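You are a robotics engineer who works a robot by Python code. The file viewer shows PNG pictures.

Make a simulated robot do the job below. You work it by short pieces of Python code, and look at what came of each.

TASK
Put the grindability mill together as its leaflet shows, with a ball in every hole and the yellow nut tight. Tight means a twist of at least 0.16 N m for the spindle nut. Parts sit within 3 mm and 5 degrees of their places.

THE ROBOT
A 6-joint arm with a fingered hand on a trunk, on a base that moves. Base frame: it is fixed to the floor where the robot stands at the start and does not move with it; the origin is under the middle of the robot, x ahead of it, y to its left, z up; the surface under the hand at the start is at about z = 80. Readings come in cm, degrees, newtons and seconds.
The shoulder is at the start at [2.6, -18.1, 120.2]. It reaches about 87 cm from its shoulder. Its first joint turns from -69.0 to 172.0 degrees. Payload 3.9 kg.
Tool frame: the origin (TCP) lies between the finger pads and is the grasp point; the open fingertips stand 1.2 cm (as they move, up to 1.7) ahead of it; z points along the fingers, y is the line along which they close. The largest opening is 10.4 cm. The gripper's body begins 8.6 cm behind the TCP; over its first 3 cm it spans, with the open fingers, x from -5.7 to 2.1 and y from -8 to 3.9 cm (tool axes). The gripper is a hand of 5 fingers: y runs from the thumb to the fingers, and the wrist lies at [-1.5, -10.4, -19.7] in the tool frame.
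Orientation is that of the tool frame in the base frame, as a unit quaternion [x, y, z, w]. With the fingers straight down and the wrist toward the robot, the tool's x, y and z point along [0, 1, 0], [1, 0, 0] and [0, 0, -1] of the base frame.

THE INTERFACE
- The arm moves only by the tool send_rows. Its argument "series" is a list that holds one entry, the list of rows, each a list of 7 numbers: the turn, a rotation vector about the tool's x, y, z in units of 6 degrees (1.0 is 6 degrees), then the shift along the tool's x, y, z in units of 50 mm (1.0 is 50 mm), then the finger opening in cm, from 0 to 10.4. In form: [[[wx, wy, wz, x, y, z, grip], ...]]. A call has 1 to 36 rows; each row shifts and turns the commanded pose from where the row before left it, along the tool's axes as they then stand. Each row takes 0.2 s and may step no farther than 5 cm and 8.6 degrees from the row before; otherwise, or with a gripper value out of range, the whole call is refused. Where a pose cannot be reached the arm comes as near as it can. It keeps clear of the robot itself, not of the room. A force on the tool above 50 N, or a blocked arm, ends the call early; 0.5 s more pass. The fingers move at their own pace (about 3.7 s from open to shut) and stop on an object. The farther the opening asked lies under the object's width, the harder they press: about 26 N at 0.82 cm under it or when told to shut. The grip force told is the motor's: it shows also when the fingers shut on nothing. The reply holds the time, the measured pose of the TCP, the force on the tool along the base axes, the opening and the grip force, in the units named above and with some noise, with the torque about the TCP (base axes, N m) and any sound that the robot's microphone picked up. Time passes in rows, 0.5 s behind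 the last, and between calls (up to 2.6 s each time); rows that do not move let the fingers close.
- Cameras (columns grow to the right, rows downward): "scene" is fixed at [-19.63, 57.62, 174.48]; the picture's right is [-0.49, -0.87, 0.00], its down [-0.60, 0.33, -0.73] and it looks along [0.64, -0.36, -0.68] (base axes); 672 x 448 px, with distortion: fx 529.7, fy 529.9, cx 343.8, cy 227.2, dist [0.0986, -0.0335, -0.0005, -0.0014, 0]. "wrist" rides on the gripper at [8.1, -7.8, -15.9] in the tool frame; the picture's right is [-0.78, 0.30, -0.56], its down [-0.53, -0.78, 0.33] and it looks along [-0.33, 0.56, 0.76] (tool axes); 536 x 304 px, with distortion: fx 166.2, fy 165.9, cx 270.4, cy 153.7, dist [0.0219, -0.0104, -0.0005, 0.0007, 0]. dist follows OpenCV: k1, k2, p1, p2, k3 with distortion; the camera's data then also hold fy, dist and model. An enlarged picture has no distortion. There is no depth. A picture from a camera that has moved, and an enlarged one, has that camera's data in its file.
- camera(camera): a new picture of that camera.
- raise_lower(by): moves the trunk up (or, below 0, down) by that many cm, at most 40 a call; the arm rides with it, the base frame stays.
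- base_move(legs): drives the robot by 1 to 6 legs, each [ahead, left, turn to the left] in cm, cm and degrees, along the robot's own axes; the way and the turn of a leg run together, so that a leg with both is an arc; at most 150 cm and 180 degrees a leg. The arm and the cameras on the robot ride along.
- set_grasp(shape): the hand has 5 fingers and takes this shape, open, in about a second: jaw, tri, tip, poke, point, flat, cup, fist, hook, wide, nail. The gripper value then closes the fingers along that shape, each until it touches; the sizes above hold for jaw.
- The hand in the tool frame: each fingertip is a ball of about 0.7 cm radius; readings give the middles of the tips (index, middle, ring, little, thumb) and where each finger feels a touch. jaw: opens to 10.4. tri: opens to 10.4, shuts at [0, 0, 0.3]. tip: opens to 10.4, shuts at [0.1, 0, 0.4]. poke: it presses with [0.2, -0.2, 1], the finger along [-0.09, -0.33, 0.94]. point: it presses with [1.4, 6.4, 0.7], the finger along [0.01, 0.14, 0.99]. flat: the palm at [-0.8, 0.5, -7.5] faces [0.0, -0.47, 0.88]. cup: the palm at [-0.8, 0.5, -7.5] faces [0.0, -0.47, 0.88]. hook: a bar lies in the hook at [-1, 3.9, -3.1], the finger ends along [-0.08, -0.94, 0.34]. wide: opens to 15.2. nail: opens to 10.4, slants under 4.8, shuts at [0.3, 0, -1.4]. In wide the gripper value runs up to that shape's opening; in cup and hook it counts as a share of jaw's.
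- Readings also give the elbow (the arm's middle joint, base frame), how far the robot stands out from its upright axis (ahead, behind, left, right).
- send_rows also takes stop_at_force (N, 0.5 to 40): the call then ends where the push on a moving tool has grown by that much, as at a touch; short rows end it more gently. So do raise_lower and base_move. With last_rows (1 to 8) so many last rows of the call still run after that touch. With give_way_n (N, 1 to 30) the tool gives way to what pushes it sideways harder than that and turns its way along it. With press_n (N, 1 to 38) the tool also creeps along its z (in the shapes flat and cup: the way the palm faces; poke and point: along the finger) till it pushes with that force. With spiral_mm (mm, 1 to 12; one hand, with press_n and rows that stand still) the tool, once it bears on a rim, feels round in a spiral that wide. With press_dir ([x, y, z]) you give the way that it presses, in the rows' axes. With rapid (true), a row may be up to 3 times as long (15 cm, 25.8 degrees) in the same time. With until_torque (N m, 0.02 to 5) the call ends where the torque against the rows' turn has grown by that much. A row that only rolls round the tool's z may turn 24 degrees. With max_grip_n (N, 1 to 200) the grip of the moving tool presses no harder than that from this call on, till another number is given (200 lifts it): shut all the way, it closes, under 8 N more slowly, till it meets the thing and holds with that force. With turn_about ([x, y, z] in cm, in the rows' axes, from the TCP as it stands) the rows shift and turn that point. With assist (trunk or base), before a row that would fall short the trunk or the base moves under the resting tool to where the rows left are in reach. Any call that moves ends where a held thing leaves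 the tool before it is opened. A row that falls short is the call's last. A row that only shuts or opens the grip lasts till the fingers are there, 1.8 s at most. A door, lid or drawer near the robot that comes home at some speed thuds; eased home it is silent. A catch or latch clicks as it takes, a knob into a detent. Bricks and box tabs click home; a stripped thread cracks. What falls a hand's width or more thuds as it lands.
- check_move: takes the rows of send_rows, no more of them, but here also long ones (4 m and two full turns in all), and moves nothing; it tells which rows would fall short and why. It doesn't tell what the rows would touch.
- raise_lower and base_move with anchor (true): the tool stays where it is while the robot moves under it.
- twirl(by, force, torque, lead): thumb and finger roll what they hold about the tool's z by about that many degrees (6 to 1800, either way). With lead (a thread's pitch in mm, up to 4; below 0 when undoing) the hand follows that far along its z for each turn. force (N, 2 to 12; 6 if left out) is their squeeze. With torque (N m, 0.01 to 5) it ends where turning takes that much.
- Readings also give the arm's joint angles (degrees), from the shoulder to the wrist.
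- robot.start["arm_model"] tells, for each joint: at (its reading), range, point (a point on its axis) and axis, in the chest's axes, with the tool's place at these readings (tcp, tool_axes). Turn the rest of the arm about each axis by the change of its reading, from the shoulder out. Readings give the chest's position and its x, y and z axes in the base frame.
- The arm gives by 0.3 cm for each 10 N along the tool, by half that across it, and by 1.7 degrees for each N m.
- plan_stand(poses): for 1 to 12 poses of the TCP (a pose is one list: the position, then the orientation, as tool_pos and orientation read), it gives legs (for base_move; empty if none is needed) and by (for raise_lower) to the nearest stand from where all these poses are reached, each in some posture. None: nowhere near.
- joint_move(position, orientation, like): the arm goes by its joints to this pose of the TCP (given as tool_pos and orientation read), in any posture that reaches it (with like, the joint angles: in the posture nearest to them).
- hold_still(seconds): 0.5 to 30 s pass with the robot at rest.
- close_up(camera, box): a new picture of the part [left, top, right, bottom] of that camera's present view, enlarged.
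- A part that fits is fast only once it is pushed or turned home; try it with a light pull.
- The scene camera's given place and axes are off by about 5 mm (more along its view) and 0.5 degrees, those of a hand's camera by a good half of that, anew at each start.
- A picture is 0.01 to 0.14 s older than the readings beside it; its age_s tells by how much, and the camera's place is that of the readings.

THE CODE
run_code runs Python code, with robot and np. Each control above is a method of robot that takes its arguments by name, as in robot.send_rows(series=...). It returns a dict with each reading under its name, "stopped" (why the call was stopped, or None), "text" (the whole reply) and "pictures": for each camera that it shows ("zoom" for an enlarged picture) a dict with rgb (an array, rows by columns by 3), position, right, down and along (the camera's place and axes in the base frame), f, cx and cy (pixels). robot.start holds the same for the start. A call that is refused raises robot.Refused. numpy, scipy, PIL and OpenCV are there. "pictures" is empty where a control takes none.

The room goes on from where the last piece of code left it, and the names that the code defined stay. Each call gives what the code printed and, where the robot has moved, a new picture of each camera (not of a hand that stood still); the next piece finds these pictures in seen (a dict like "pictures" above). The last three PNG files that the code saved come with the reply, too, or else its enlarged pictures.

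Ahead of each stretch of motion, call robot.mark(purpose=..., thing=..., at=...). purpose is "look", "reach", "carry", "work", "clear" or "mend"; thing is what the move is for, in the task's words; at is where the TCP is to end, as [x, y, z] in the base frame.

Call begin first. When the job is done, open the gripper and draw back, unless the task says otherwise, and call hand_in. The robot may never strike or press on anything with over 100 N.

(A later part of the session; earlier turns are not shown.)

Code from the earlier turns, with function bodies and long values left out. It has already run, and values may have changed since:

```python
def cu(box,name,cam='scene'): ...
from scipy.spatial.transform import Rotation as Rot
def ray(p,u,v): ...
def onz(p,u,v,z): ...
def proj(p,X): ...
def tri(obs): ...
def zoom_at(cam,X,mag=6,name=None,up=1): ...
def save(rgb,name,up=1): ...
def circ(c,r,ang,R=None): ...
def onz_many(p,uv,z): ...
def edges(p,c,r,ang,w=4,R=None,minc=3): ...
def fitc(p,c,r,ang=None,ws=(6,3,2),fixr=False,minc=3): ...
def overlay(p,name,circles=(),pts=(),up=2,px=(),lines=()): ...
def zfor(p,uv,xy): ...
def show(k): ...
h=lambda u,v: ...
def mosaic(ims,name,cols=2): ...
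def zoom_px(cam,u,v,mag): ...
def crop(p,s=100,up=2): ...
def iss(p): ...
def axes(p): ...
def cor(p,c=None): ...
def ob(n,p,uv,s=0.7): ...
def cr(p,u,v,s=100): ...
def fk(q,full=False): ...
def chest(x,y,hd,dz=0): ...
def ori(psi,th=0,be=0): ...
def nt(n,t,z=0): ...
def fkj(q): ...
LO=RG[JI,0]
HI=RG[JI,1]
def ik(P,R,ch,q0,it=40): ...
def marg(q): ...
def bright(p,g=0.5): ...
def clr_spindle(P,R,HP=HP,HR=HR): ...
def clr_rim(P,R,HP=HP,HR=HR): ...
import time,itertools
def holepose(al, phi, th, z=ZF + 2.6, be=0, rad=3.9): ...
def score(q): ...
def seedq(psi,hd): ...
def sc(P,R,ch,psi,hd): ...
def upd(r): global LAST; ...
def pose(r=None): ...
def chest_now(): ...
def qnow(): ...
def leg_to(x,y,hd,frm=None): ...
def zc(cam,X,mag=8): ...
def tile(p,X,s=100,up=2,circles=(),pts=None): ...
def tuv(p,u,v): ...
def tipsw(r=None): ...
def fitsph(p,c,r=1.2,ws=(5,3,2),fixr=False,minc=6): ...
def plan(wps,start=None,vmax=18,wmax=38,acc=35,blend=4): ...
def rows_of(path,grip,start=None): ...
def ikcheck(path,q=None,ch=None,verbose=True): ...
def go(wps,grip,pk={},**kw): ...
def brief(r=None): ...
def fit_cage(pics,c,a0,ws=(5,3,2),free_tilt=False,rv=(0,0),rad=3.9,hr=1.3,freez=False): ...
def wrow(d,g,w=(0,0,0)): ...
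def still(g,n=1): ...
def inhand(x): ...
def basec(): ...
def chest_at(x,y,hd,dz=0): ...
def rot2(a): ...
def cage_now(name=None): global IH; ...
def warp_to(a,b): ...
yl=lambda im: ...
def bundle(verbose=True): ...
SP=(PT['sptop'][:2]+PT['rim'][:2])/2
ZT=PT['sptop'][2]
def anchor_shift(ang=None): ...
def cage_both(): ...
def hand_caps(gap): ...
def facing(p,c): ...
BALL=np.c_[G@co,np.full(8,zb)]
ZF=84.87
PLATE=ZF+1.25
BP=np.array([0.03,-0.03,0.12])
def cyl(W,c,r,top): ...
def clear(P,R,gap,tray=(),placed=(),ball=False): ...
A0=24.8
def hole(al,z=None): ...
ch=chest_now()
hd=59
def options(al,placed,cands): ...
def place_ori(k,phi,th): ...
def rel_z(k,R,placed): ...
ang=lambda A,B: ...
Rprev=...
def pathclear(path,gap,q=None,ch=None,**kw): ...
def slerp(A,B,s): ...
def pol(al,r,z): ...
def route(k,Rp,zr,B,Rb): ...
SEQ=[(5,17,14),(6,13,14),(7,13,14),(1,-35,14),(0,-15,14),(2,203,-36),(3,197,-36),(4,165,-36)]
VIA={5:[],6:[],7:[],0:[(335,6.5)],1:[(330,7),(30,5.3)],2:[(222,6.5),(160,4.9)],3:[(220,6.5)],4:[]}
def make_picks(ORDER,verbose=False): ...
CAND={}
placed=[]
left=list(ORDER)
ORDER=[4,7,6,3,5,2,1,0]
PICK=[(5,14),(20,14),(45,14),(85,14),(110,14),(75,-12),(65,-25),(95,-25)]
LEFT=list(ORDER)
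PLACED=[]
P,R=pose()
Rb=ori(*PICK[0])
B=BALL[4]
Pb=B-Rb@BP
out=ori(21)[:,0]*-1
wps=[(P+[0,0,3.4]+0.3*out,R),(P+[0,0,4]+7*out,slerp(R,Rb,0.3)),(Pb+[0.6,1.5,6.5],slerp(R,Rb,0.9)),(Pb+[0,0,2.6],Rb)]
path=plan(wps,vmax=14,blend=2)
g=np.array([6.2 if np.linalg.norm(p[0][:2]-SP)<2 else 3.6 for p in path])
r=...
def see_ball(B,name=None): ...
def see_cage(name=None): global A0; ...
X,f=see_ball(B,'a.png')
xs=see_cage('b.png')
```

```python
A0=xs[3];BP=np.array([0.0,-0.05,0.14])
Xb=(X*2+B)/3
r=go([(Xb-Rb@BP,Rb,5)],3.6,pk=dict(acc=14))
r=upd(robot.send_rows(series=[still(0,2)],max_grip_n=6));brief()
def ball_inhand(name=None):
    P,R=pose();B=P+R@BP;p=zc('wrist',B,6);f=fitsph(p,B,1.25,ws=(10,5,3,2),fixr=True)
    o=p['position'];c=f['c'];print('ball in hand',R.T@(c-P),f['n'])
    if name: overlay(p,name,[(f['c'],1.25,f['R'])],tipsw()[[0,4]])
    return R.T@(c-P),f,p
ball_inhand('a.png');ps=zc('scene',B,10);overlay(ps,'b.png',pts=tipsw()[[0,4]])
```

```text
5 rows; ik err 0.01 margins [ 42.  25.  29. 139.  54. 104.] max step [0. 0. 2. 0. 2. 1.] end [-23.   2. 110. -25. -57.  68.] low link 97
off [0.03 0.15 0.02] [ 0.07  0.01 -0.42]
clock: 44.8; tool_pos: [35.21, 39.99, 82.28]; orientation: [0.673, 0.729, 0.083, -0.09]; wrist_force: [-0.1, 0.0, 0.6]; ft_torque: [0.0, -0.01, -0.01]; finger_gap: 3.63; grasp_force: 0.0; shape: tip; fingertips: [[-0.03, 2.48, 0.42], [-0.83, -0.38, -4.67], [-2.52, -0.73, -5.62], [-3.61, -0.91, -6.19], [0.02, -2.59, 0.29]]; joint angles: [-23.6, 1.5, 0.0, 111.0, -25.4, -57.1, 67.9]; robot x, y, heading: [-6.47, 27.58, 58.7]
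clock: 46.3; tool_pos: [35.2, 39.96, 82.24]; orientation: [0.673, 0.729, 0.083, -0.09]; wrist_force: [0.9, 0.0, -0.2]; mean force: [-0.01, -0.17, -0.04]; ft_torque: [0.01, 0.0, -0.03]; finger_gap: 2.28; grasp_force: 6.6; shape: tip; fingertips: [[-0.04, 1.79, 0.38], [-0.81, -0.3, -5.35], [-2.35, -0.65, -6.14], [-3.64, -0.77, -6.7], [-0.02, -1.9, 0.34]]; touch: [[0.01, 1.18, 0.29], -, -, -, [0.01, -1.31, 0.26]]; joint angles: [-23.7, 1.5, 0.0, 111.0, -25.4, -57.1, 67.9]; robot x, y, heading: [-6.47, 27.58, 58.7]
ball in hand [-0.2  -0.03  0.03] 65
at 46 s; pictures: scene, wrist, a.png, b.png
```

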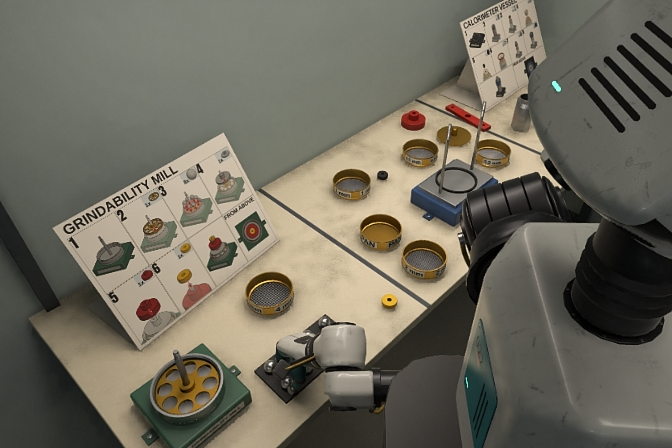

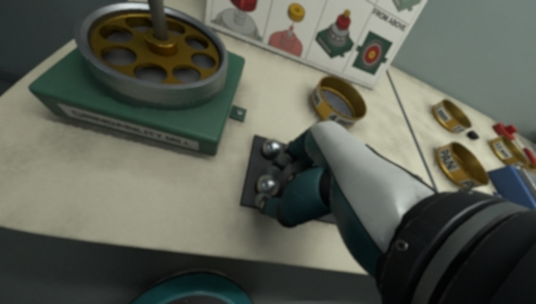

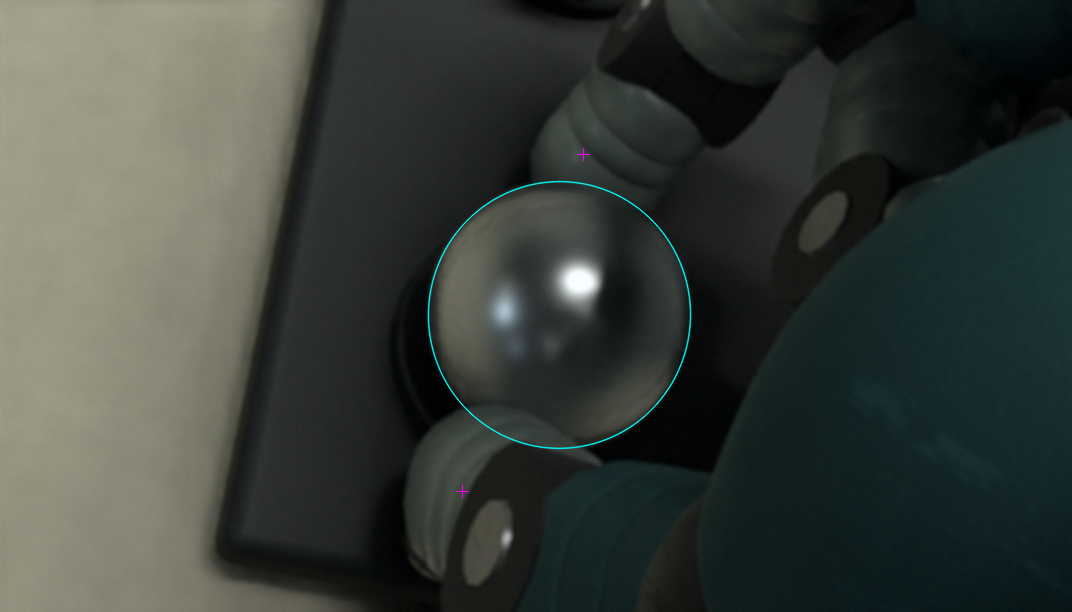

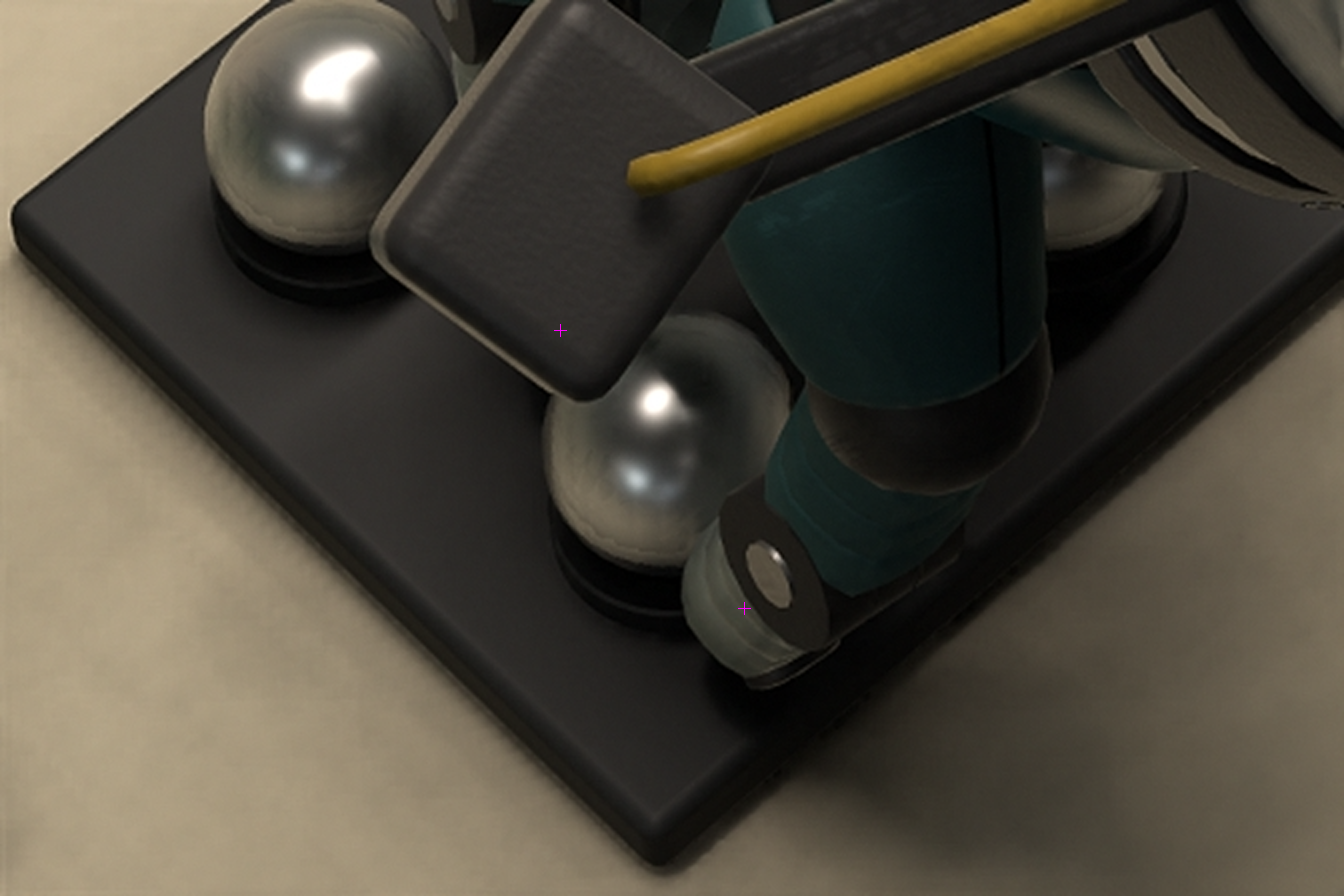

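```python
n=0;k,phi,th=SEQ[n];psi,Rp=place_ori(k,phi,th);zr=rel_z(k,Rp,PLACED)
robot.mark(purpose='carry',thing='ball',at=(hole(A0+45*k,zr)-Rp@BP).tolist())
b0_,_,_=ball_inhand()
P,R=pose();r=go([(P+[0,0,1.2],R,5)],0,pk=dict(acc=20))
b1_,_,_=ball_inhand('a.png')
```

```text
ball in hand [-0.2  -0.03  0.03] 67
3 rows; ik err 0.01 margins [ 43.  24.  31. 139.  56. 104.] max step [0. 0. 1. 0. 1. 1.] end [-23.   1. 113. -25. -59.  67.] low link 97
off [ 0.11 -0.09 -0.02] [0.08 0.08 0.01]
clock: 47.4; tool_pos: [35.31, 39.87, 83.42]; orientation: [0.673, 0.729, 0.083, -0.091]; wrist_force: [-0.6, 0.9, -0.8]; ft_torque: [0.01, 0.0, -0.04]; finger_gap: 2.28; grasp_force: 6.3; shape: tip; fingertips: [[-0.04, 1.79, 0.38], [-0.77, -0.17, -5.9], [-2.6, -0.5, -6.51], [-3.68, -0.67, -6.97], [-0.02, -1.9, 0.34]]; touch: [[0.0, 1.2, 0.28], -, -, -, [-0.05, -1.35, 0.24]]; joint angles: [-23.8, 1.5, 0.0, 113.6, -24.8, -59.4, 66.7]; robot x, y, heading: [-6.47, 27.58, 58.7]
ball in hand [-0.11 -0.01  0.07] 64
at 47 s; pictures: scene, wrist, a.png
```

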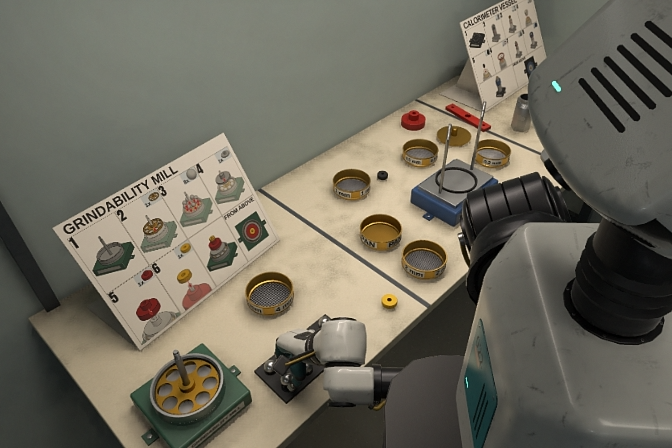

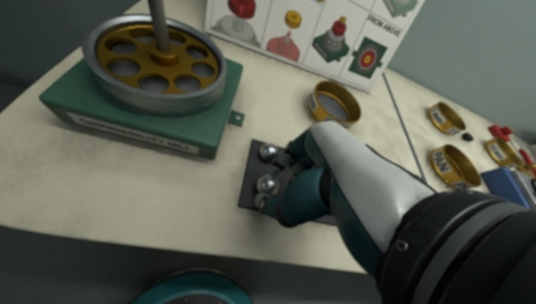

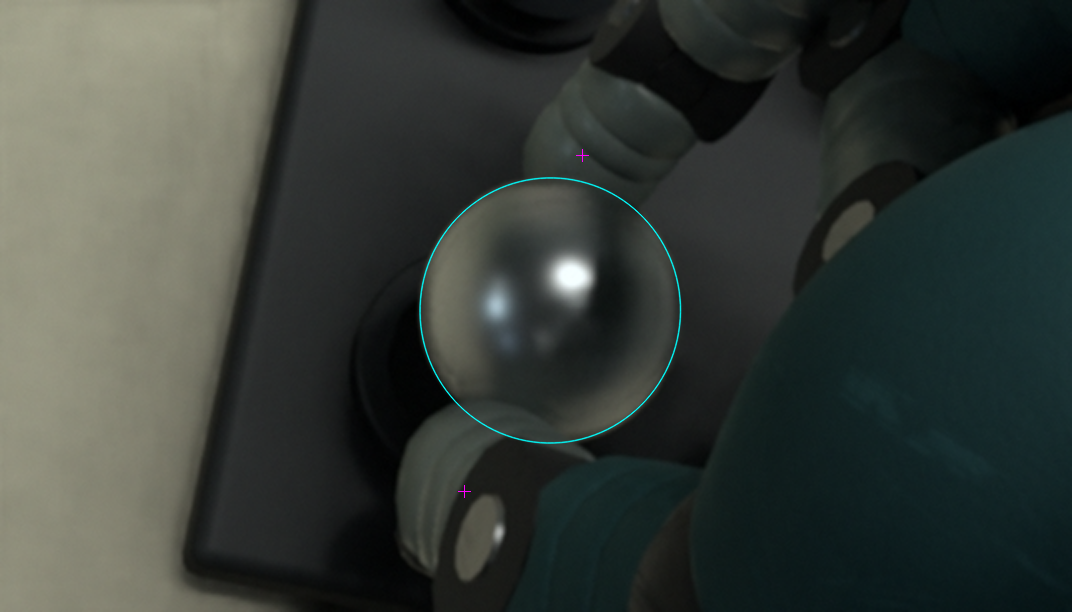

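```python
CC=xs[:2].copy()
def hole(al,z=None): return np.r_[CC+4.0*np.array([np.cos(np.radians(al)),np.sin(np.radians(al))]),ZF+1.25 if z is None else z]
def carry(n,bh):
    k,phi,th=SEQ[n];psi,Rp=place_ori(k,phi,th);zr=rel_z(k,Rp,PLACED);bi=ORDER[n]
    W=route(k,Rp,zr,BALL[bi],ori(*PICK[n]))[1:]
    W=W[:-2]+[(W[-2][0]+Rp@(BP-bh),Rp),(W[-1][0]+Rp@(BP-bh),Rp,6)]
    print(pathclear(plan(W,vmax=16,acc=25),2.3,tray=BALL[[i for i in LEFT if i!=bi]],placed=PLACED,ball=True)[0])
    robot.mark(purpose='carry',thing='ball',at=W[-1][0].tolist())
    return go(W,0,pk=dict(vmax=16,acc=25))
def over_hole(n):
    k=SEQ[n][0];bh,f,p=ball_inhand();P,R=pose()
    pw=zc('wrist',np.r_[CC,PLATE],2.4);x,Cc,m=fit_cage([pw],np.r_[CC,PLATE],A0,ws=(5,3,2),rad=3.99,hr=1.33)
    Hk=Cc[k][0];Bw=P+R@bh;print('cage by hand camera',x[:4],m,'ball',Bw,'hole-ball',(Hk-Bw)[:2],'by world',(hole(A0+45*k)-Bw)[:2])
    overlay(pw,'a.png',Cc+[(f['c'],1.25,f['R'])])
    ps=zc('scene',np.r_[SP,87],5.5);Ht=hole(A0+45*k,Bw[2]);overlay(ps,'b.png',[(Ht,1.25,facing(ps,Ht))])
    return (Hk-Bw)[:2],(hole(A0+45*k)-Bw)[:2]
r=carry(0,b1_);e=over_hole(0)
```

```text
{'spindle': 2.01, 'rim': 0.42, 'plate': 0.19, 'placed': 9.0, 'tray': 1.53, 'other': 1.83, 'arm': 9.4}
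11 rows; ik err 0.00 margins [ 43.  16.  26. 130.  40. 103.] max step [6. 2. 5. 2. 4. 2.] end [  3.  -6.  96. -34. -71.  69.] low link 98
off [ -4.56 -12.59  -1.49] [ 0.23 -0.12  7.59]
clock: 48.4; tool_pos: [35.29, 40.47, 86.02]; orientation: [0.675, 0.727, 0.085, -0.09]; wrist_force: [0.5, -0.2, -0.8]; ft_torque: [0.0, -0.02, 0.0]; finger_gap: 2.28; grasp_force: 6.1; shape: tip; fingertips: [[-0.04, 1.79, 0.38], [-0.77, -0.17, -5.9], [-2.6, -0.5, -6.51], [-3.68, -0.67, -6.97], [-0.02, -1.9, 0.34]]; touch: [[0.01, 1.2, 0.34], -, -, -, [0.03, -1.27, 0.17]]; joint angles: [-22.6, 0.6, 0.0, 118.0, -24.3, -64.4, 64.1]; out of reach, approached as far as the arm can: row 3 (row 3: the arm would meet the robot's body; short by 1.1 cm and 0.0 degrees); robot x, y, heading: [-6.47, 27.59, 58.7]
ball in hand [-0.03  0.05  0.08] 63
cage by hand camera [41.3  56.8  86.12 24.66] 228 ball [35.35 40.46 85.94] hole-ball [ 4.57 12.6 ] by world [ 4.48 12.51]
at 48 s; pictures: scene, wrist, a.png, b.png
```

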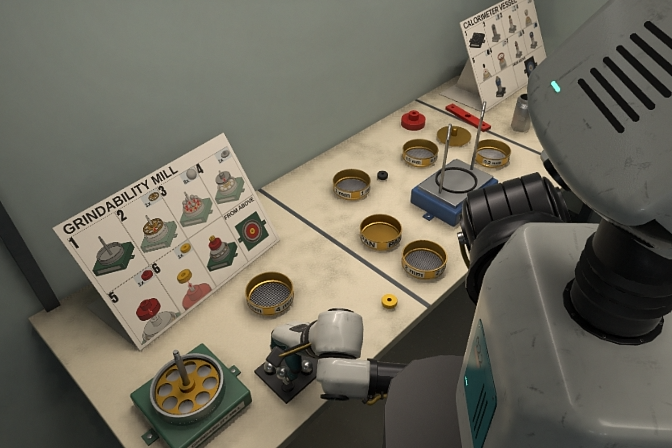

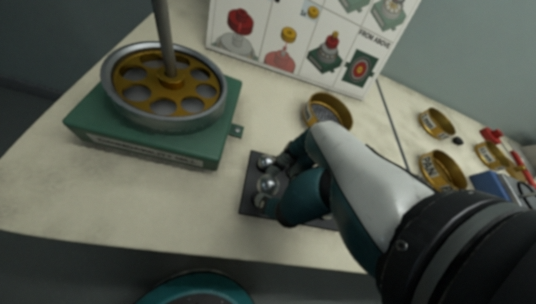

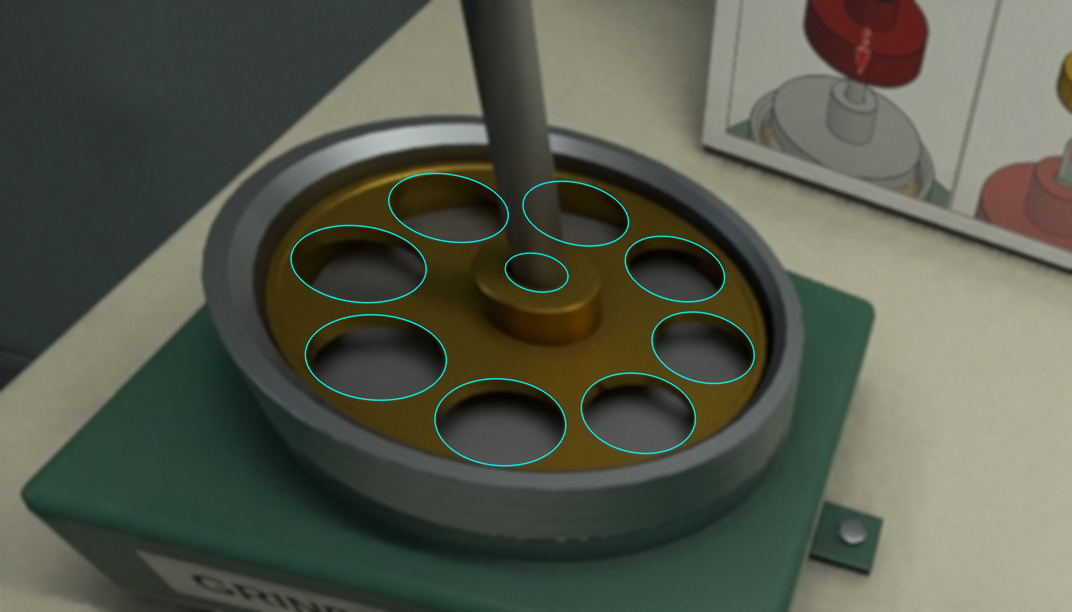

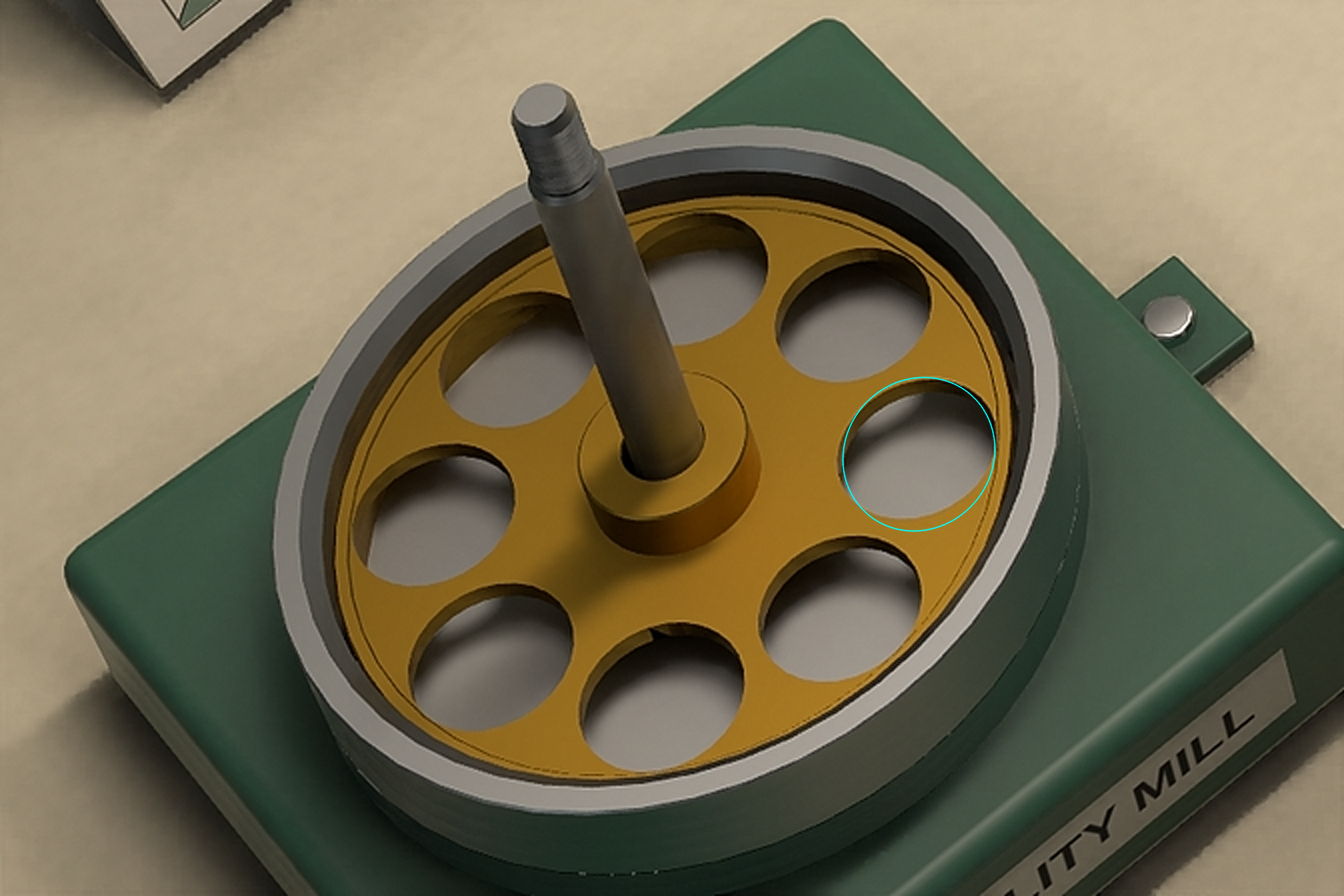

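```python
def chk(path,g=2.3):
    t=robot.check_move(series=[rows_of(path,g)])['text'];return ' | '.join(l for l in t.split('\n') if not l.startswith('fingertips'))
ch=chest_now()
SAFE=(np.array([46.,45,88]),ori(45,14))
print(chk([SAFE]))
for n,(k,phi,th) in enumerate(SEQ):
    psi,Rp=place_ori(k,phi,th)
    for z in (90.2,87.6):
        P=hole(A0+45*k,z)-Rp@BP;print(k,z,np.round(sc(P,Rp,ch,psi,hd)[1]),chk([SAFE,(P,Rp)])[:150])
for n,bi in enumerate(ORDER):
    R=ori(*PICK[n])
    for dz in (0,5):
        P=BALL[bi]+[0,0,dz];print('b',bi,dz,np.round(sc(P,R,ch,PICK[n][0],hd)[1]),chk([SAFE,(P,R)])[:150])
```

```text
every row is in reach
5 90.2 [  4.  -7. 101. -34. -75.  66.] would fall short: row 2 (row 2: the arm would meet the robot's body; short by 1.9 cm and 9.0 degrees; the last pose is in reach with the trunk moved b
5 87.6 [  3.  -6.  97. -34. -71.  68.] would fall short: row 2 (row 2: the arm would meet the robot's body; short by 2.0 cm and 10.0 degrees; the last pose is in reach with the trunk moved 
6 90.2 [  3.  14. 105.  10. -68.  30.] every row is in reach
6 87.6 [  2.  13. 101.   9. -64.  29.] every row is in reach
7 90.2 [ 18.  25.  87.  51. -76. -20.] every row is in reach
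7 87.6 [ 18.  23.  83.  50. -73. -24.] every row is in reach
1 90.2 [ 45.  15.  48.  50. -95. -68.] every row is in reach
1 87.6 [ 47.  14.  39.  48. -91. -73.] every row is in reach
0 90.2 [ 30.  20.  71.  53. -84. -41.] every row is in reach
0 87.6 [ 31.  20.  65.  53. -81. -45.] every row is in reach
2 90.2 [ 17. -17.  74. -59. -64.  13.] would fall short: row 2 (row 2: the arm would meet the robot's body; short by 4.5 cm and 13.0 degrees; the last pose is in reach with the trunk moved 
2 87.6 [ 17. -15.  69. -60. -61.  18.] would fall short: row 2 (row 2: the arm would meet the robot's body; short by 4.2 cm and 12.0 degrees; the last pose is in reach with the trunk moved 
3 90.2 [  2. -14. 101. -21. -54. -42.] would fall short: row 2 (row 2: the arm would meet the robot's body; short by 5.2 cm and 21.0 degrees; no clear posture reaches the last pose from her
3 87.6 [  1. -13.  97. -21. -49. -39.] would fall short: row 2 (row 2: the arm would meet the robot's body; short by 5.2 cm and 21.0 degrees; no clear posture reaches the last pose from her
4 90.2 [ -4.  -5. 111.  -1. -58. -56.] would fall short: row 2 (row 2: the arm would meet the robot's body; short by 2.2 cm and 12.0 degrees; another posture of the arm reaches the last pos
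4 87.6 [ -4.  -4. 107.  -0. -53. -56.] would fall short: row 2 (row 2: the arm would meet the robot's body; short by 2.2 cm and 12.0 degrees; another posture of the arm reaches the last pos
b 4 0 [-24.   2. 110. -25. -56.  68.] every row is in reach
b 4 5 [-23.   2. 120. -23. -66.  63.] every row is in reach
b 7 0 [-52.  42. 110. -18. -31.  98.] every row is in reach
b 7 5 [-66.  77. 116. -37. -41. 149.] would fall short: row 2 (row 2: joint 1 at its end (1 is at the shoulder); short by 2.2 cm and 2.0 degrees; no clear posture reaches the last pose fro
b 6 0 [-45.  43. 112.  14. -25.  50.] every row is in reach
b 6 5 [-59.  65. 114. -19. -20. 102.] every row is in reach
b 3 0 [-34.  67.  94. 110. -34. -51.] every row is in reach
b 3 5 [-51.  93.  94. 163. -23. -82.] would fall short: row 2 (row 2: joint 4 at its end (1 is at the shoulder); short by 0.9 cm and 2.0 degrees; another posture of the arm reaches the las
b 5 0 [-17.  46. 101.  82. -65. -50.] every row is in reach
b 5 5 [-22.  57. 109.  88. -59. -43.] every row is in reach
b 2 0 [-36.  41. 111.  20. -34.   4.] every row is in reach
b 2 5 [-44.  56. 118.  12. -32.  26.] every row is in reach
b 1 0 [-24.  15. 108. -12. -47.   2.] every row is in reach
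b 1 5 [-25.  19. 118.  -9. -56.   2.] every row is in reach
b 0 0 [-21.  21. 111.  19. -44. -38.] every row is in reach
b 0 5 [-23.  26. 119.  19. -50. -31.] every row is in reach
at 48 s; pictures: scene, wrist
```

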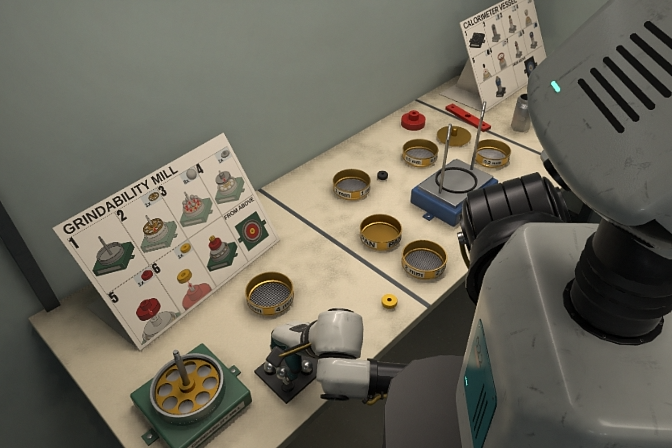

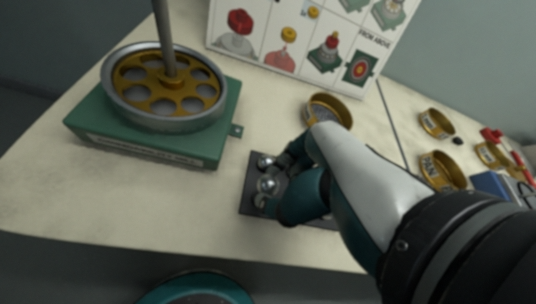

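```python
def fkw(q,ch_=None):
    c,A=ch_ or chest_now();p,R,_,_=fkj(np.array(q,float));return c+A@p,A@R
BND={}
for j1,j4,j6 in [(-40,115,-50),(-25,115,-60),(-10,105,-60),(0,95,-60),(15,75,-60),(30,60,-60),(45,50,-70)]:
    lo,hi=-22.,10.
    for _ in range(6):
        m=(lo+hi)/2;ok=chk([fkw([j1,15,j4,0,j6,20]),fkw([j1,m,j4,0,j6,20])]).startswith('every')
        if ok: hi=m
        else: lo=m
    BND[j1]=hi
print(BND)
```

```text
{-40: -2.0, -25: 0.5, -10: 0.5, 0: -0.5, 15: -9.5, 30: -13.0, 45: -17.5}
at 48 s; pictures: scene, wrist
```

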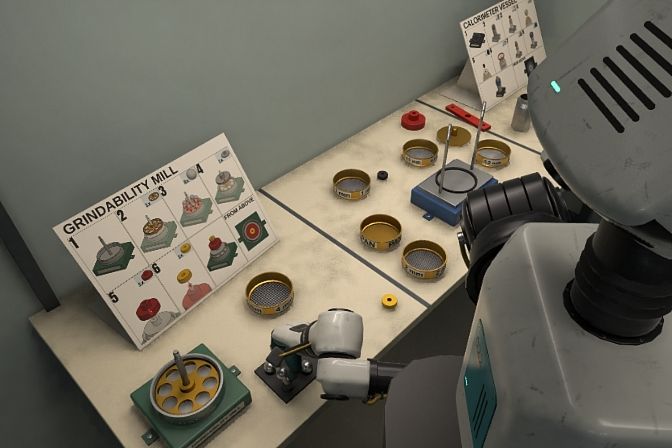

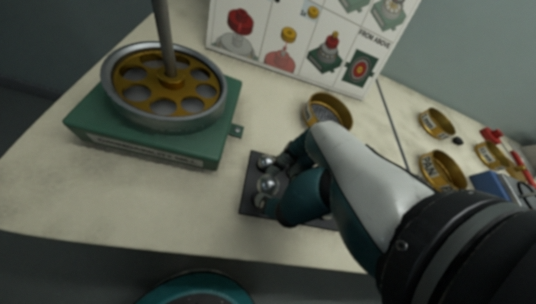

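```python
BJ=np.array(sorted(BND.items()));BJ[3,1]=0.0
def marg(q):
    m=np.minimum(q-LO,HI-q);m[1]=min(m[1],q[1]-np.interp(q[0],[-66,-40,-25,-10,3,15,30,45,60],[0,-2,.5,.5,0,-9,-13,-17.5,-20]));return m
def score(q):
    m=marg(q);return min(m[0]-3,m[1]*2,m[2]-15,m[3],m[4]*1.5,m[5],abs(q[4])-15)
def hole_opts(k,ch,hd,top=4):
    out=[]
    for phi in list(range(-60,61,10))+list(range(120,241,10)):
        for th in ((14,25,35,45) if abs(phi)<90 else (-33,-40)):
            psi=(A0+45*k+90+phi-60+180)%360-120
            if abs(psi-hd-10)>120: continue
            R=ori(psi,th);P=hole(A0+45*k,ZF+3)-R@BP;c=clear(P,R,3.1)['spindle']
            if c<1.1: continue
            s,q=sc(P,R,ch,psi,hd);s2,_=sc(P+[0,0,2.3],R,ch,psi,hd);out.append((round(min(s,s2)),phi,th,round(psi),round(float(c),1),np.round(q).astype(int).tolist()))
    return sorted(out,reverse=True)[:top]
b,h0=basec();print(b,h0)
for k in (5,4,3,2,1):
    print('hole',k)
    for o in hole_opts(k,ch,59,7): print('   ',o)
```

```text
[-6.36 27.29] 58.740466349645
hole 5
    (37, 200, -40, 180, 2.3, [13, 30, 85, 81, -90, -133])
    (35, 190, -33, 170, 1.6, [11, 28, 90, 74, -87, -119])
    (33, 190, -40, 170, 2.4, [7, 31, 92, 80, -80, -125])
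    (29, 180, -33, 160, 1.6, [6, 29, 96, 71, -78, -109])
    (28, 200, -33, 180, 1.7, [16, 27, 84, 74, -96, -128])
    (27, 180, -40, 160, 2.3, [2, 31, 98, 75, -70, -115])
    (24, 170, -33, 150, 1.6, [2, 28, 102, 65, -71, -99])
hole 4
    (30, 230, -33, 165, 1.2, [9, 24, 95, 68, -84, -112])
    (28, 230, -40, 165, 1.1, [5, 26, 97, 72, -76, -118])
    (25, 220, -33, 155, 1.5, [5, 23, 100, 63, -76, -103])
    (23, 220, -40, 155, 1.5, [1, 24, 102, 66, -69, -108])
    (21, 210, -33, 145, 1.8, [1, 20, 105, 55, -71, -93])
    (19, 210, -40, 145, 1.9, [-3, 21, 107, 56, -63, -99])
    (18, 200, -33, 135, 1.7, [-1, 16, 108, 45, -66, -84])
hole 3
    (9, 230, -33, 120, 1.2, [2, 4, 105, 24, -63, -73])
    (4, 230, -40, 120, 1.2, [-2, 2, 106, 21, -56, -78])
    (-2, 220, -33, 110, 1.6, [1, -1, 105, 12, -59, -64])
    (-8, 220, -40, 110, 1.5, [-2, -4, 105, 8, -52, -69])
    (-11, 130, -40, 20, 1.2, [27, -17, 51, -68, -84, 44])
    (-13, 210, -33, 100, 1.9, [1, -6, 103, -1, -56, -55])
    (-16, 140, -40, 30, 1.5, [21, -18, 60, -69, -76, 35])
hole 2
    (3, 160, -33, 5, 1.3, [39, -13, 35, -57, -88, 61])
    (0, 170, -40, 15, 2.4, [38, -14, 34, -64, -85, 53])
    (-1, 160, -40, 5, 2.2, [48, -13, 16, -58, -89, 66])
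    (-2, 170, -33, 15, 1.6, [33, -14, 46, -61, -83, 50])
    (-6, 180, -40, 25, 2.4, [30, -15, 46, -67, -79, 42])
    (-7, 180, -33, 25, 1.7, [27, -15, 55, -62, -77, 40])
    (-7, -50, 14, 155, 1.3, [63, 8, 9, 35, -95, -103])
hole 1
    (39, -50, 14, 110, 1.3, [36, 16, 59, 51, -86, -54])
    (31, -40, 14, 120, 1.7, [43, 15, 48, 50, -90, -65])
    (11, -30, 14, 130, 2.1, [54, 13, 28, 46, -90, -81])
    (11, -50, 25, 110, 1.3, [52, 16, 28, 53, -86, -62])
    (8, 210, -33, 10, 1.8, [40, -11, 35, -57, -83, 56])
    (5, 220, -40, 20, 1.5, [38, -12, 35, -63, -80, 48])
    (4, 220, -33, 20, 1.6, [33, -12, 46, -59, -78, 46])
at 48 s; pictures: none, as the robot has not moved
```

```python
def hq(k,phi,th,ch,hd,z=ZF+3):
    psi,R=place_ori(k,phi,th);P=hole(A0+45*k,z)-R@BP;s,q=sc(P,R,ch,psi,hd);return round(s),round(psi),round(float(clear(P,R,3.1)['spindle']),1),q
for phi,th in [(17,30),(25,25),(30,25),(30,30),(35,25)]: print(5,phi,th,hq(5,phi,th,ch,59))
for hd2 in (70,74,78):
    ch2=chest_at(*b,hd2);print('hd',hd2)
    for k,phis in [(2,(185,200,210)),(3,(180,200,210)),(4,(150,165,180))]:
        print('  ',k,[(p_,)+hq(k,p_,-35,ch2,hd2,90)[:2]+(np.round(hq(k,p_,-35,ch2,hd2,90)[3]).astype(int).tolist(),) for p_ in phis])
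def cands(bi,ch,hd):
    out={}
    for ps_ in range(-30,151,5):
        for t_ in (-30,-15,0,14):
            R=ori(ps_,t_);P=BALL[bi]-R@BP;c=clear(P,R,3.7)
            if c['spindle']<3 or c['other']<1 or c['rim']<1.5: continue
            q,e,_=ik(P,R,ch,[-25,30,108,0.5*(ps_-hd),-45,-0.9*(ps_-hd)]);q2,e2,_=ik(P+[0,0.5,5],R,ch,q)
            if max(e,e2)>0.05 or min(score(q),score(q2))<9 or q[4]>0: continue
            out[(ps_,t_)]=(R,P,q,q2)
    return out
for hd2 in (70,74,78):
    ch2=chest_at(*b,hd2)
    for bi in (0,1,5): print(hd2,bi,list(cands(bi,ch2,hd2))[::3])
for bi in (7,6,3,2): print(bi,list(cands(bi,ch,59))[::2])
```

```text
5 17 30 (-6, -3, 2.5, array([ -5.45,  -2.71, 102.16, -26.7 , -56.52,  77.73]))
5 25 25 (-2, 5, 2.2, array([ -3.97,  -0.7 , 103.32, -20.14, -60.02,  66.12]))
5 30 25 (3, 10, 2.0, array([ -4.41,   1.54, 104.39, -14.56, -59.28,  61.06]))
5 30 30 (6, 10, 2.0, array([ -6.64,   3.45, 105.1 , -11.13, -54.38,  63.94]))
5 35 25 (7, 15, 1.8, array([ -4.7 ,   3.92, 105.24,  -8.8 , -58.73,  56.08]))
hd 70
   2 [(185, 9, 30, [20, -6, 72, -54, -83, 32]), (200, 3, 45, [13, -6, 82, -51, -74, 19]), (210, -1, 55, [9, -5, 88, -46, -68, 9])]
   3 [(180, -11, 70, [0, -5, 101, -36, -61, -7]), (200, 2, 90, [-6, 1, 109, -15, -57, -28]), (210, 13, 100, [-8, 7, 112, -2, -56, -37])]
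   4 [(150, 3, 85, [-10, 2, 112, -19, -58, -22]), (165, 13, 100, [-13, 10, 116, -1, -55, -35]), (180, 10, 115, [-16, 22, 119, 18, -52, -46])]
hd 74
   2 [(185, 15, 30, [17, -2, 76, -51, -86, 33]), (200, 8, 45, [11, -2, 85, -47, -77, 20]), (210, 4, 55, [7, -1, 91, -43, -71, 12])]
   3 [(180, -2, 70, [-3, -1, 103, -35, -64, -3]), (200, 12, 90, [-9, 7, 111, -15, -57, -21]), (210, 15, 100, [-12, 12, 114, -3, -55, -29])]
   4 [(150, 13, 85, [-13, 7, 114, -19, -58, -15]), (165, 11, 100, [-18, 16, 118, -2, -53, -25]), (180, 9, 115, [-22, 28, 120, 15, -47, -35])]
hd 78
   2 [(185, 22, 30, [15, 2, 79, -47, -89, 34]), (200, 13, 45, [8, 2, 88, -44, -80, 23]), (210, 9, 55, [4, 4, 94, -40, -74, 15])]
   3 [(180, 7, 70, [-6, 4, 106, -33, -66, 2]), (200, 16, 90, [-13, 12, 113, -15, -58, -13]), (210, 13, 100, [-16, 18, 116, -4, -53, -20])]
   4 [(150, 13, 85, [-17, 13, 116, -19, -59, -6]), (165, 10, 100, [-23, 23, 119, -5, -51, -14]), (180, 9, 115, [-29, 35, 120, 10, -41, -22])]
70 0 [(-30, 0), (-25, 14), (-15, 0), (-10, 0), (-5, -15), (0, -30), (0, 14), (5, 0), (10, -15), (15, -30), (15, 14), (20, 0), (25, -15), (30, -30), (30, 14), (35, 14), (40, 14), (45, 14), (50, 14), (55, 0), (60, 0), (70, -30), (75, 0), (85, -30), (95, -30), (100, -30), (105, -30), (115, 0), (120, 14), (130, 0), (135, 14), (145, -15), (150, -15)]
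70 1 [(-30, 0), (-25, 14), (-15, -15), (-10, -15), (-5, -15), (0, -15), (5, -15), (15, -30), (20, -30), (25, -30), (30, -15), (45, -30), (55, -30), (70, -30), (80, -30), (105, 14), (120, 14), (130, 14), (140, 0), (145, 14)]
70 5 [(-30, 0), (-15, -15), (-5, -15), (10, -15), (120, 14), (135, 14), (145, 14)]
74 0 [(-30, 0), (-25, 14), (-15, 0), (-10, 0), (-5, 0), (0, -15), (5, -15), (10, -15), (15, -15), (20, -15), (25, -15), (30, -15), (35, -15), (40, -15), (50, 0), (60, -30), (70, -30), (80, -15), (90, -30), (115, 14), (130, 0), (135, 14), (145, 0), (150, 14)]
74 1 [(-30, 0), (-20, 0), (-10, -15), (0, -30), (5, -15), (15, -30), (20, -15), (35, -30), (50, -30), (65, -30), (120, 14), (135, 14), (150, 0)]
74 5 [(-15, -15), (0, -30), (10, -30), (25, -30), (135, 14), (150, 14)]
78 0 [(-30, 0), (-25, 14), (-15, 0), (-5, -15), (0, 0), (10, -30), (15, -15), (25, -30), (30, -15), (45, -30), (60, -30), (75, -30), (120, 14), (135, 14), (145, 14)]
78 1 [(-30, 0), (-5, -15), (5, -15), (15, -30), (30, -30), (45, -30), (135, 14), (150, 14)]
78 5 [(-10, -15), (15, -30), (30, -30)]
7 [(-30, 0), (-20, -15), (-15, -15), (-10, -15), (-5, -15), (0, -15), (10, -30), (20, -30), (30, -30), (105, 14), (115, 14), (125, 14), (135, 0), (140, 0), (145, 0), (150, 0)]
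6 [(-30, -15), (-30, 14), (-25, 0), (-20, 0), (-15, 0), (-5, -15), (5, -15), (15, -15), (40, -30), (100, 14), (110, 14), (120, 0), (125, 0), (130, 0), (135, 0), (140, 0), (145, -15), (145, 14), (150, 0)]
3 [(-30, -15), (-30, 14), (-25, 0), (-20, -30), (-20, 0), (-15, -30), (-15, 0), (-10, -30), (-10, 0), (-5, -30), (-5, 0), (0, -30), (0, 0), (5, -30), (5, 0), (10, -30), (10, 0), (15, -15), (20, -30), (20, 0), (25, -15), (30, -30), (30, 0), (35, -15), (40, -15), (45, -15), (50, -15), (55, -15), (60, -15), (70, -30), (90, 14), (100, 14), (110, 14), (115, 14), (120, 14), (125, 14), (130, 14), (135, 14), (140, 0), (145, -15), (145, 14), (150, 0)]
2 [(-30, -15), (-30, 14), (-25, 0), (-20, -30), (-20, 0), (-15, -30), (-15, 0), (-10, -30), (-10, 0), (-5, -30), (-5, 0), (0, -30), (0, 0), (5, -30), (5, 0), (10, -30), (10, 0), (15, -30), (15, 0), (20, -30), (20, 0), (25, -30), (25, 0), (30, -30), (30, 0), (35, -30), (35, 0), (40, -30), (40, 0), (45, -30), (45, 0), (50, -15), (55, -30), (55, 0), (60, -15), (65, -30), (65, 0), (70, -15), (75, -30), (80, -30), (85, -30), (85, 14), (90, 14), (100, 14), (105, 14), (110, 14), (115, 14), (120, 14), (125, 14), (130, 0), (135, -15), (135, 14), (140, 0), (145, -30), (145, 0), (150, -30), (150, 0)]
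at 48 s; pictures: none, as the robot has not moved
```

```python
HOPT={5:[(17,25),(30,22)],6:[(13,14)],7:[(10,14),(-15,14)],0:[(-15,14),(-30,14)],1:[(-35,14),(-48,14),(210,-35)],2:[(170,-35),(185,-35),(200,-35)],3:[(180,-35),(200,-35),(215,-35)],4:[(165,-35),(185,-35),(200,-35)]}
out=[]
for n0,t0,hd2 in itertools.product([-8,-5,-2,1],[25,28,31,34,37],[54,58,62,66,70,74]):
    bb=nt(n0,t0);ch2=chest_at(bb[0],bb[1],hd2);S=[]
    for k in range(8):
        S.append(max(min(sc(hole(A0+45*k,z),place_ori(k,*o)[1],ch2,place_ori(k,*o)[0],hd2)[0] for z in (87.6,90.2)) for o in HOPT[k]))
    Sb=[]
    for bi in (0,5,3,7):
        Sb.append(np.median([min(sc(BALL[bi]+[0,0,dz],ori(p_,0),ch2,p_,hd2)[0] for dz in (0,5)) for p_ in (10,60,110)]))
    out.append((min(min(S),min(Sb)+5),n0,t0,hd2,np.round(S).astype(int),np.round(Sb).astype(int)))
for o in sorted(out,key=lambda o:-o[0])[:16]: print(*o[1:])
print()
for o in sorted(out,key=lambda o:-min(o[4][2:5].min(),o[5][:2].min()))[:10]: print(*o[1:])
```

```text
-2 31 54 [44 -1  2  1 25  7 31 53] [18 12 16  9]
-5 37 54 [37 14 12 23 27 26 33 48] [23 13 19 -6]
-2 28 58 [46  6  7  3 24  7 31 52] [17 12 15 -7]
-5 34 54 [34 -2 11 17 29 21 35 47] [25 14 21 14]
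-2 25 62 [46  7  6  5 25  9 32 51] [17 12 13 -7]
-2 34 54 [48 20  2  8 22 16 29 50] [21 10 17 -7]
-2 31 58 [50 23  7  8 22 16 28 49] [20 10 15 -8]
-8 37 58 [25  7 25 27 31 29 37 43] [26 16 -5 -9]
-5 31 62 [42  4 20 24 25 26 31 53] [22 13 -5 -9]
-2 34 58 [53 30  8 17 20 21 26 46] [18 10 -6 -9]
1 37 54 [46 31 -4 11 15 16 21 40] [ 14   6  -7 -10]
-2 28 62 [51 24 12  9 22 17 28 48] [ 21  10   3 -10]
1 31 58 [48 36 -1  0 16  9 23 40] [ 16   7  -8 -10]
-2 37 54 [51 27  4 17 21 21 26 49] [ 19  10  -5 -11]
-8 34 62 [29  2 25 28 30 29 36 43] [ 25  15  -8 -11]
1 34 54 [49 33 -6  0 17  9 23 42] [16  7 13 -8]

-8 25 62 [ -5 -10  18  29  37  31  43  43] [28 20 23 14]
-8 28 62 [ 16 -10  20  31  34  33  41  43] [30 18 23 14]
-8 37 54 [11 -9 19 30 34 31 40 46] [29 18 28 10]
-8 25 66 [ 19 -10  23  33  34  35  41  42] [30 17 21 -8]
-8 31 58 [ 10 -10  17  29  35  32  41  44] [30 18 24 16]
-8 31 62 [24 -9 23 31 32 31 38 42] [27 16 17 -9]
-8 34 58 [20 -8 19 30 33 31 39 44] [28 16 23 -5]
-8 37 58 [25  7 25 27 31 29 37 43] [26 16 -5 -9]
-8 25 70 [29 -8 29 33 31 33 38 43] [ 27  15  -5 -19]
-8 28 66 [27 -9 26 32 31 32 38 42] [ 27  15  10 -10]
at 48 s; pictures: none, as the robot has not moved
```

```python
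bb=nt(-4.3,35.3);hd2=54.5;ch2=chest_at(bb[0],bb[1],hd2);print(bb)
for k in (1,2):
    for o in hole_opts(k,ch2,hd2,6): print(k,o)
SEQ=[(5,20,22),(6,13,14),(7,10,14),(1,-47,11),(0,-18,14),(2,190,-35),(3,198,-35),(4,170,-35)]
def plan_all(ch,hd,order,start=1,verbose=True):
    CD={bi:cands(bi,ch,hd) for bi in order[start:]};picks=list(PICK[:start]);left=list(order[start:]);tot=0
    QH=[hq(*s,ch,hd,90)[3] for s in SEQ]
    for n in range(start,8):
        bi=order[n];left.remove(bi);best=None
        for key,(R,P,q,q2) in CD[bi].items():
            cost=ang(R,place_ori(*SEQ[n])[1])**2+ang(R,place_ori(*SEQ[n-1])[1])**2+0.15*(((q2-QH[n])**2).sum()+((q2-QH[n-1])**2).sum())+2*((q2-q)**2).sum()
            if best is not None and cost>=best[0]: continue
            if clear(P,R,3.7,tray=BALL[left])['tray']<0.6: continue
            best=(cost,key,q)
        picks.append(best[1]);tot+=best[0]
        if verbose: print(bi,SEQ[n],best[1],np.round(best[2]))
    return picks,tot,CD
for O in ([4,7,6,3,5,2,1,0],[4,5,0,7,6,3,2,1],[4,0,1,7,6,3,5,2],[4,5,0,3,7,6,2,1],[4,0,5,3,7,6,2,1]): print(O,plan_all(ch2,hd2,O,verbose=False)[:2])
```

```text
[-14.12  32.64   0.  ]
1 (17, 210, -33, 10, 1.8, [41, -6, 34, -54, -77, 51])
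1 (16, 220, -33, 20, 1.6, [34, -6, 46, -54, -72, 40])
1 (16, 220, -40, 20, 1.5, [38, -7, 36, -60, -73, 43])
1 (13, 230, -33, 30, 1.2, [29, -6, 55, -52, -67, 29])
1 (12, 230, -40, 30, 1.2, [31, -7, 48, -59, -67, 32])
1 (-1, 210, -40, 10, 1.9, [49, -6, 16, -59, -76, 57])
2 (14, 160, -33, 5, 1.3, [39, -8, 36, -55, -83, 55])
2 (11, 170, -40, 15, 2.4, [37, -9, 37, -61, -79, 47])
2 (10, 170, -33, 15, 1.6, [33, -9, 47, -56, -78, 44])
2 (7, 230, -33, 75, 1.2, [11, -3, 87, -18, -52, -27])
2 (6, 180, -33, 25, 1.7, [27, -9, 56, -55, -72, 34])
2 (6, 180, -40, 25, 2.4, [30, -10, 49, -62, -73, 36])
[4, 7, 6, 3, 5, 2, 1, 0] ([(5, 14), (25, -15), (45, -15), (85, 14), (115, 14), (55, -30), (55, -30), (90, -30)], np.float64(34200.24256623297))
[4, 5, 0, 7, 6, 3, 2, 1] ([(5, 14), (25, 0), (60, 14), (130, 14), (120, 14), (45, -30), (50, -30), (85, -30)], np.float64(31999.868496441457))
[4, 0, 1, 7, 6, 3, 5, 2] ([(5, 14), (15, 14), (60, 0), (130, 14), (130, 14), (45, -30), (55, -30), (75, -30)], np.float64(34064.619187902535))
[4, 5, 0, 3, 7, 6, 2, 1] ([(5, 14), (25, 0), (60, 14), (85, 14), (130, 14), (55, -30), (50, -30), (85, -30)], np.float64(31466.487669845126))
[4, 0, 5, 3, 7, 6, 2, 1] ([(5, 14), (15, 14), (55, 0), (85, 14), (130, 14), (55, -30), (50, -30), (85, -30)], np.float64(32714.4739713338))
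at 48 s; pictures: none, as the robot has not moved
```

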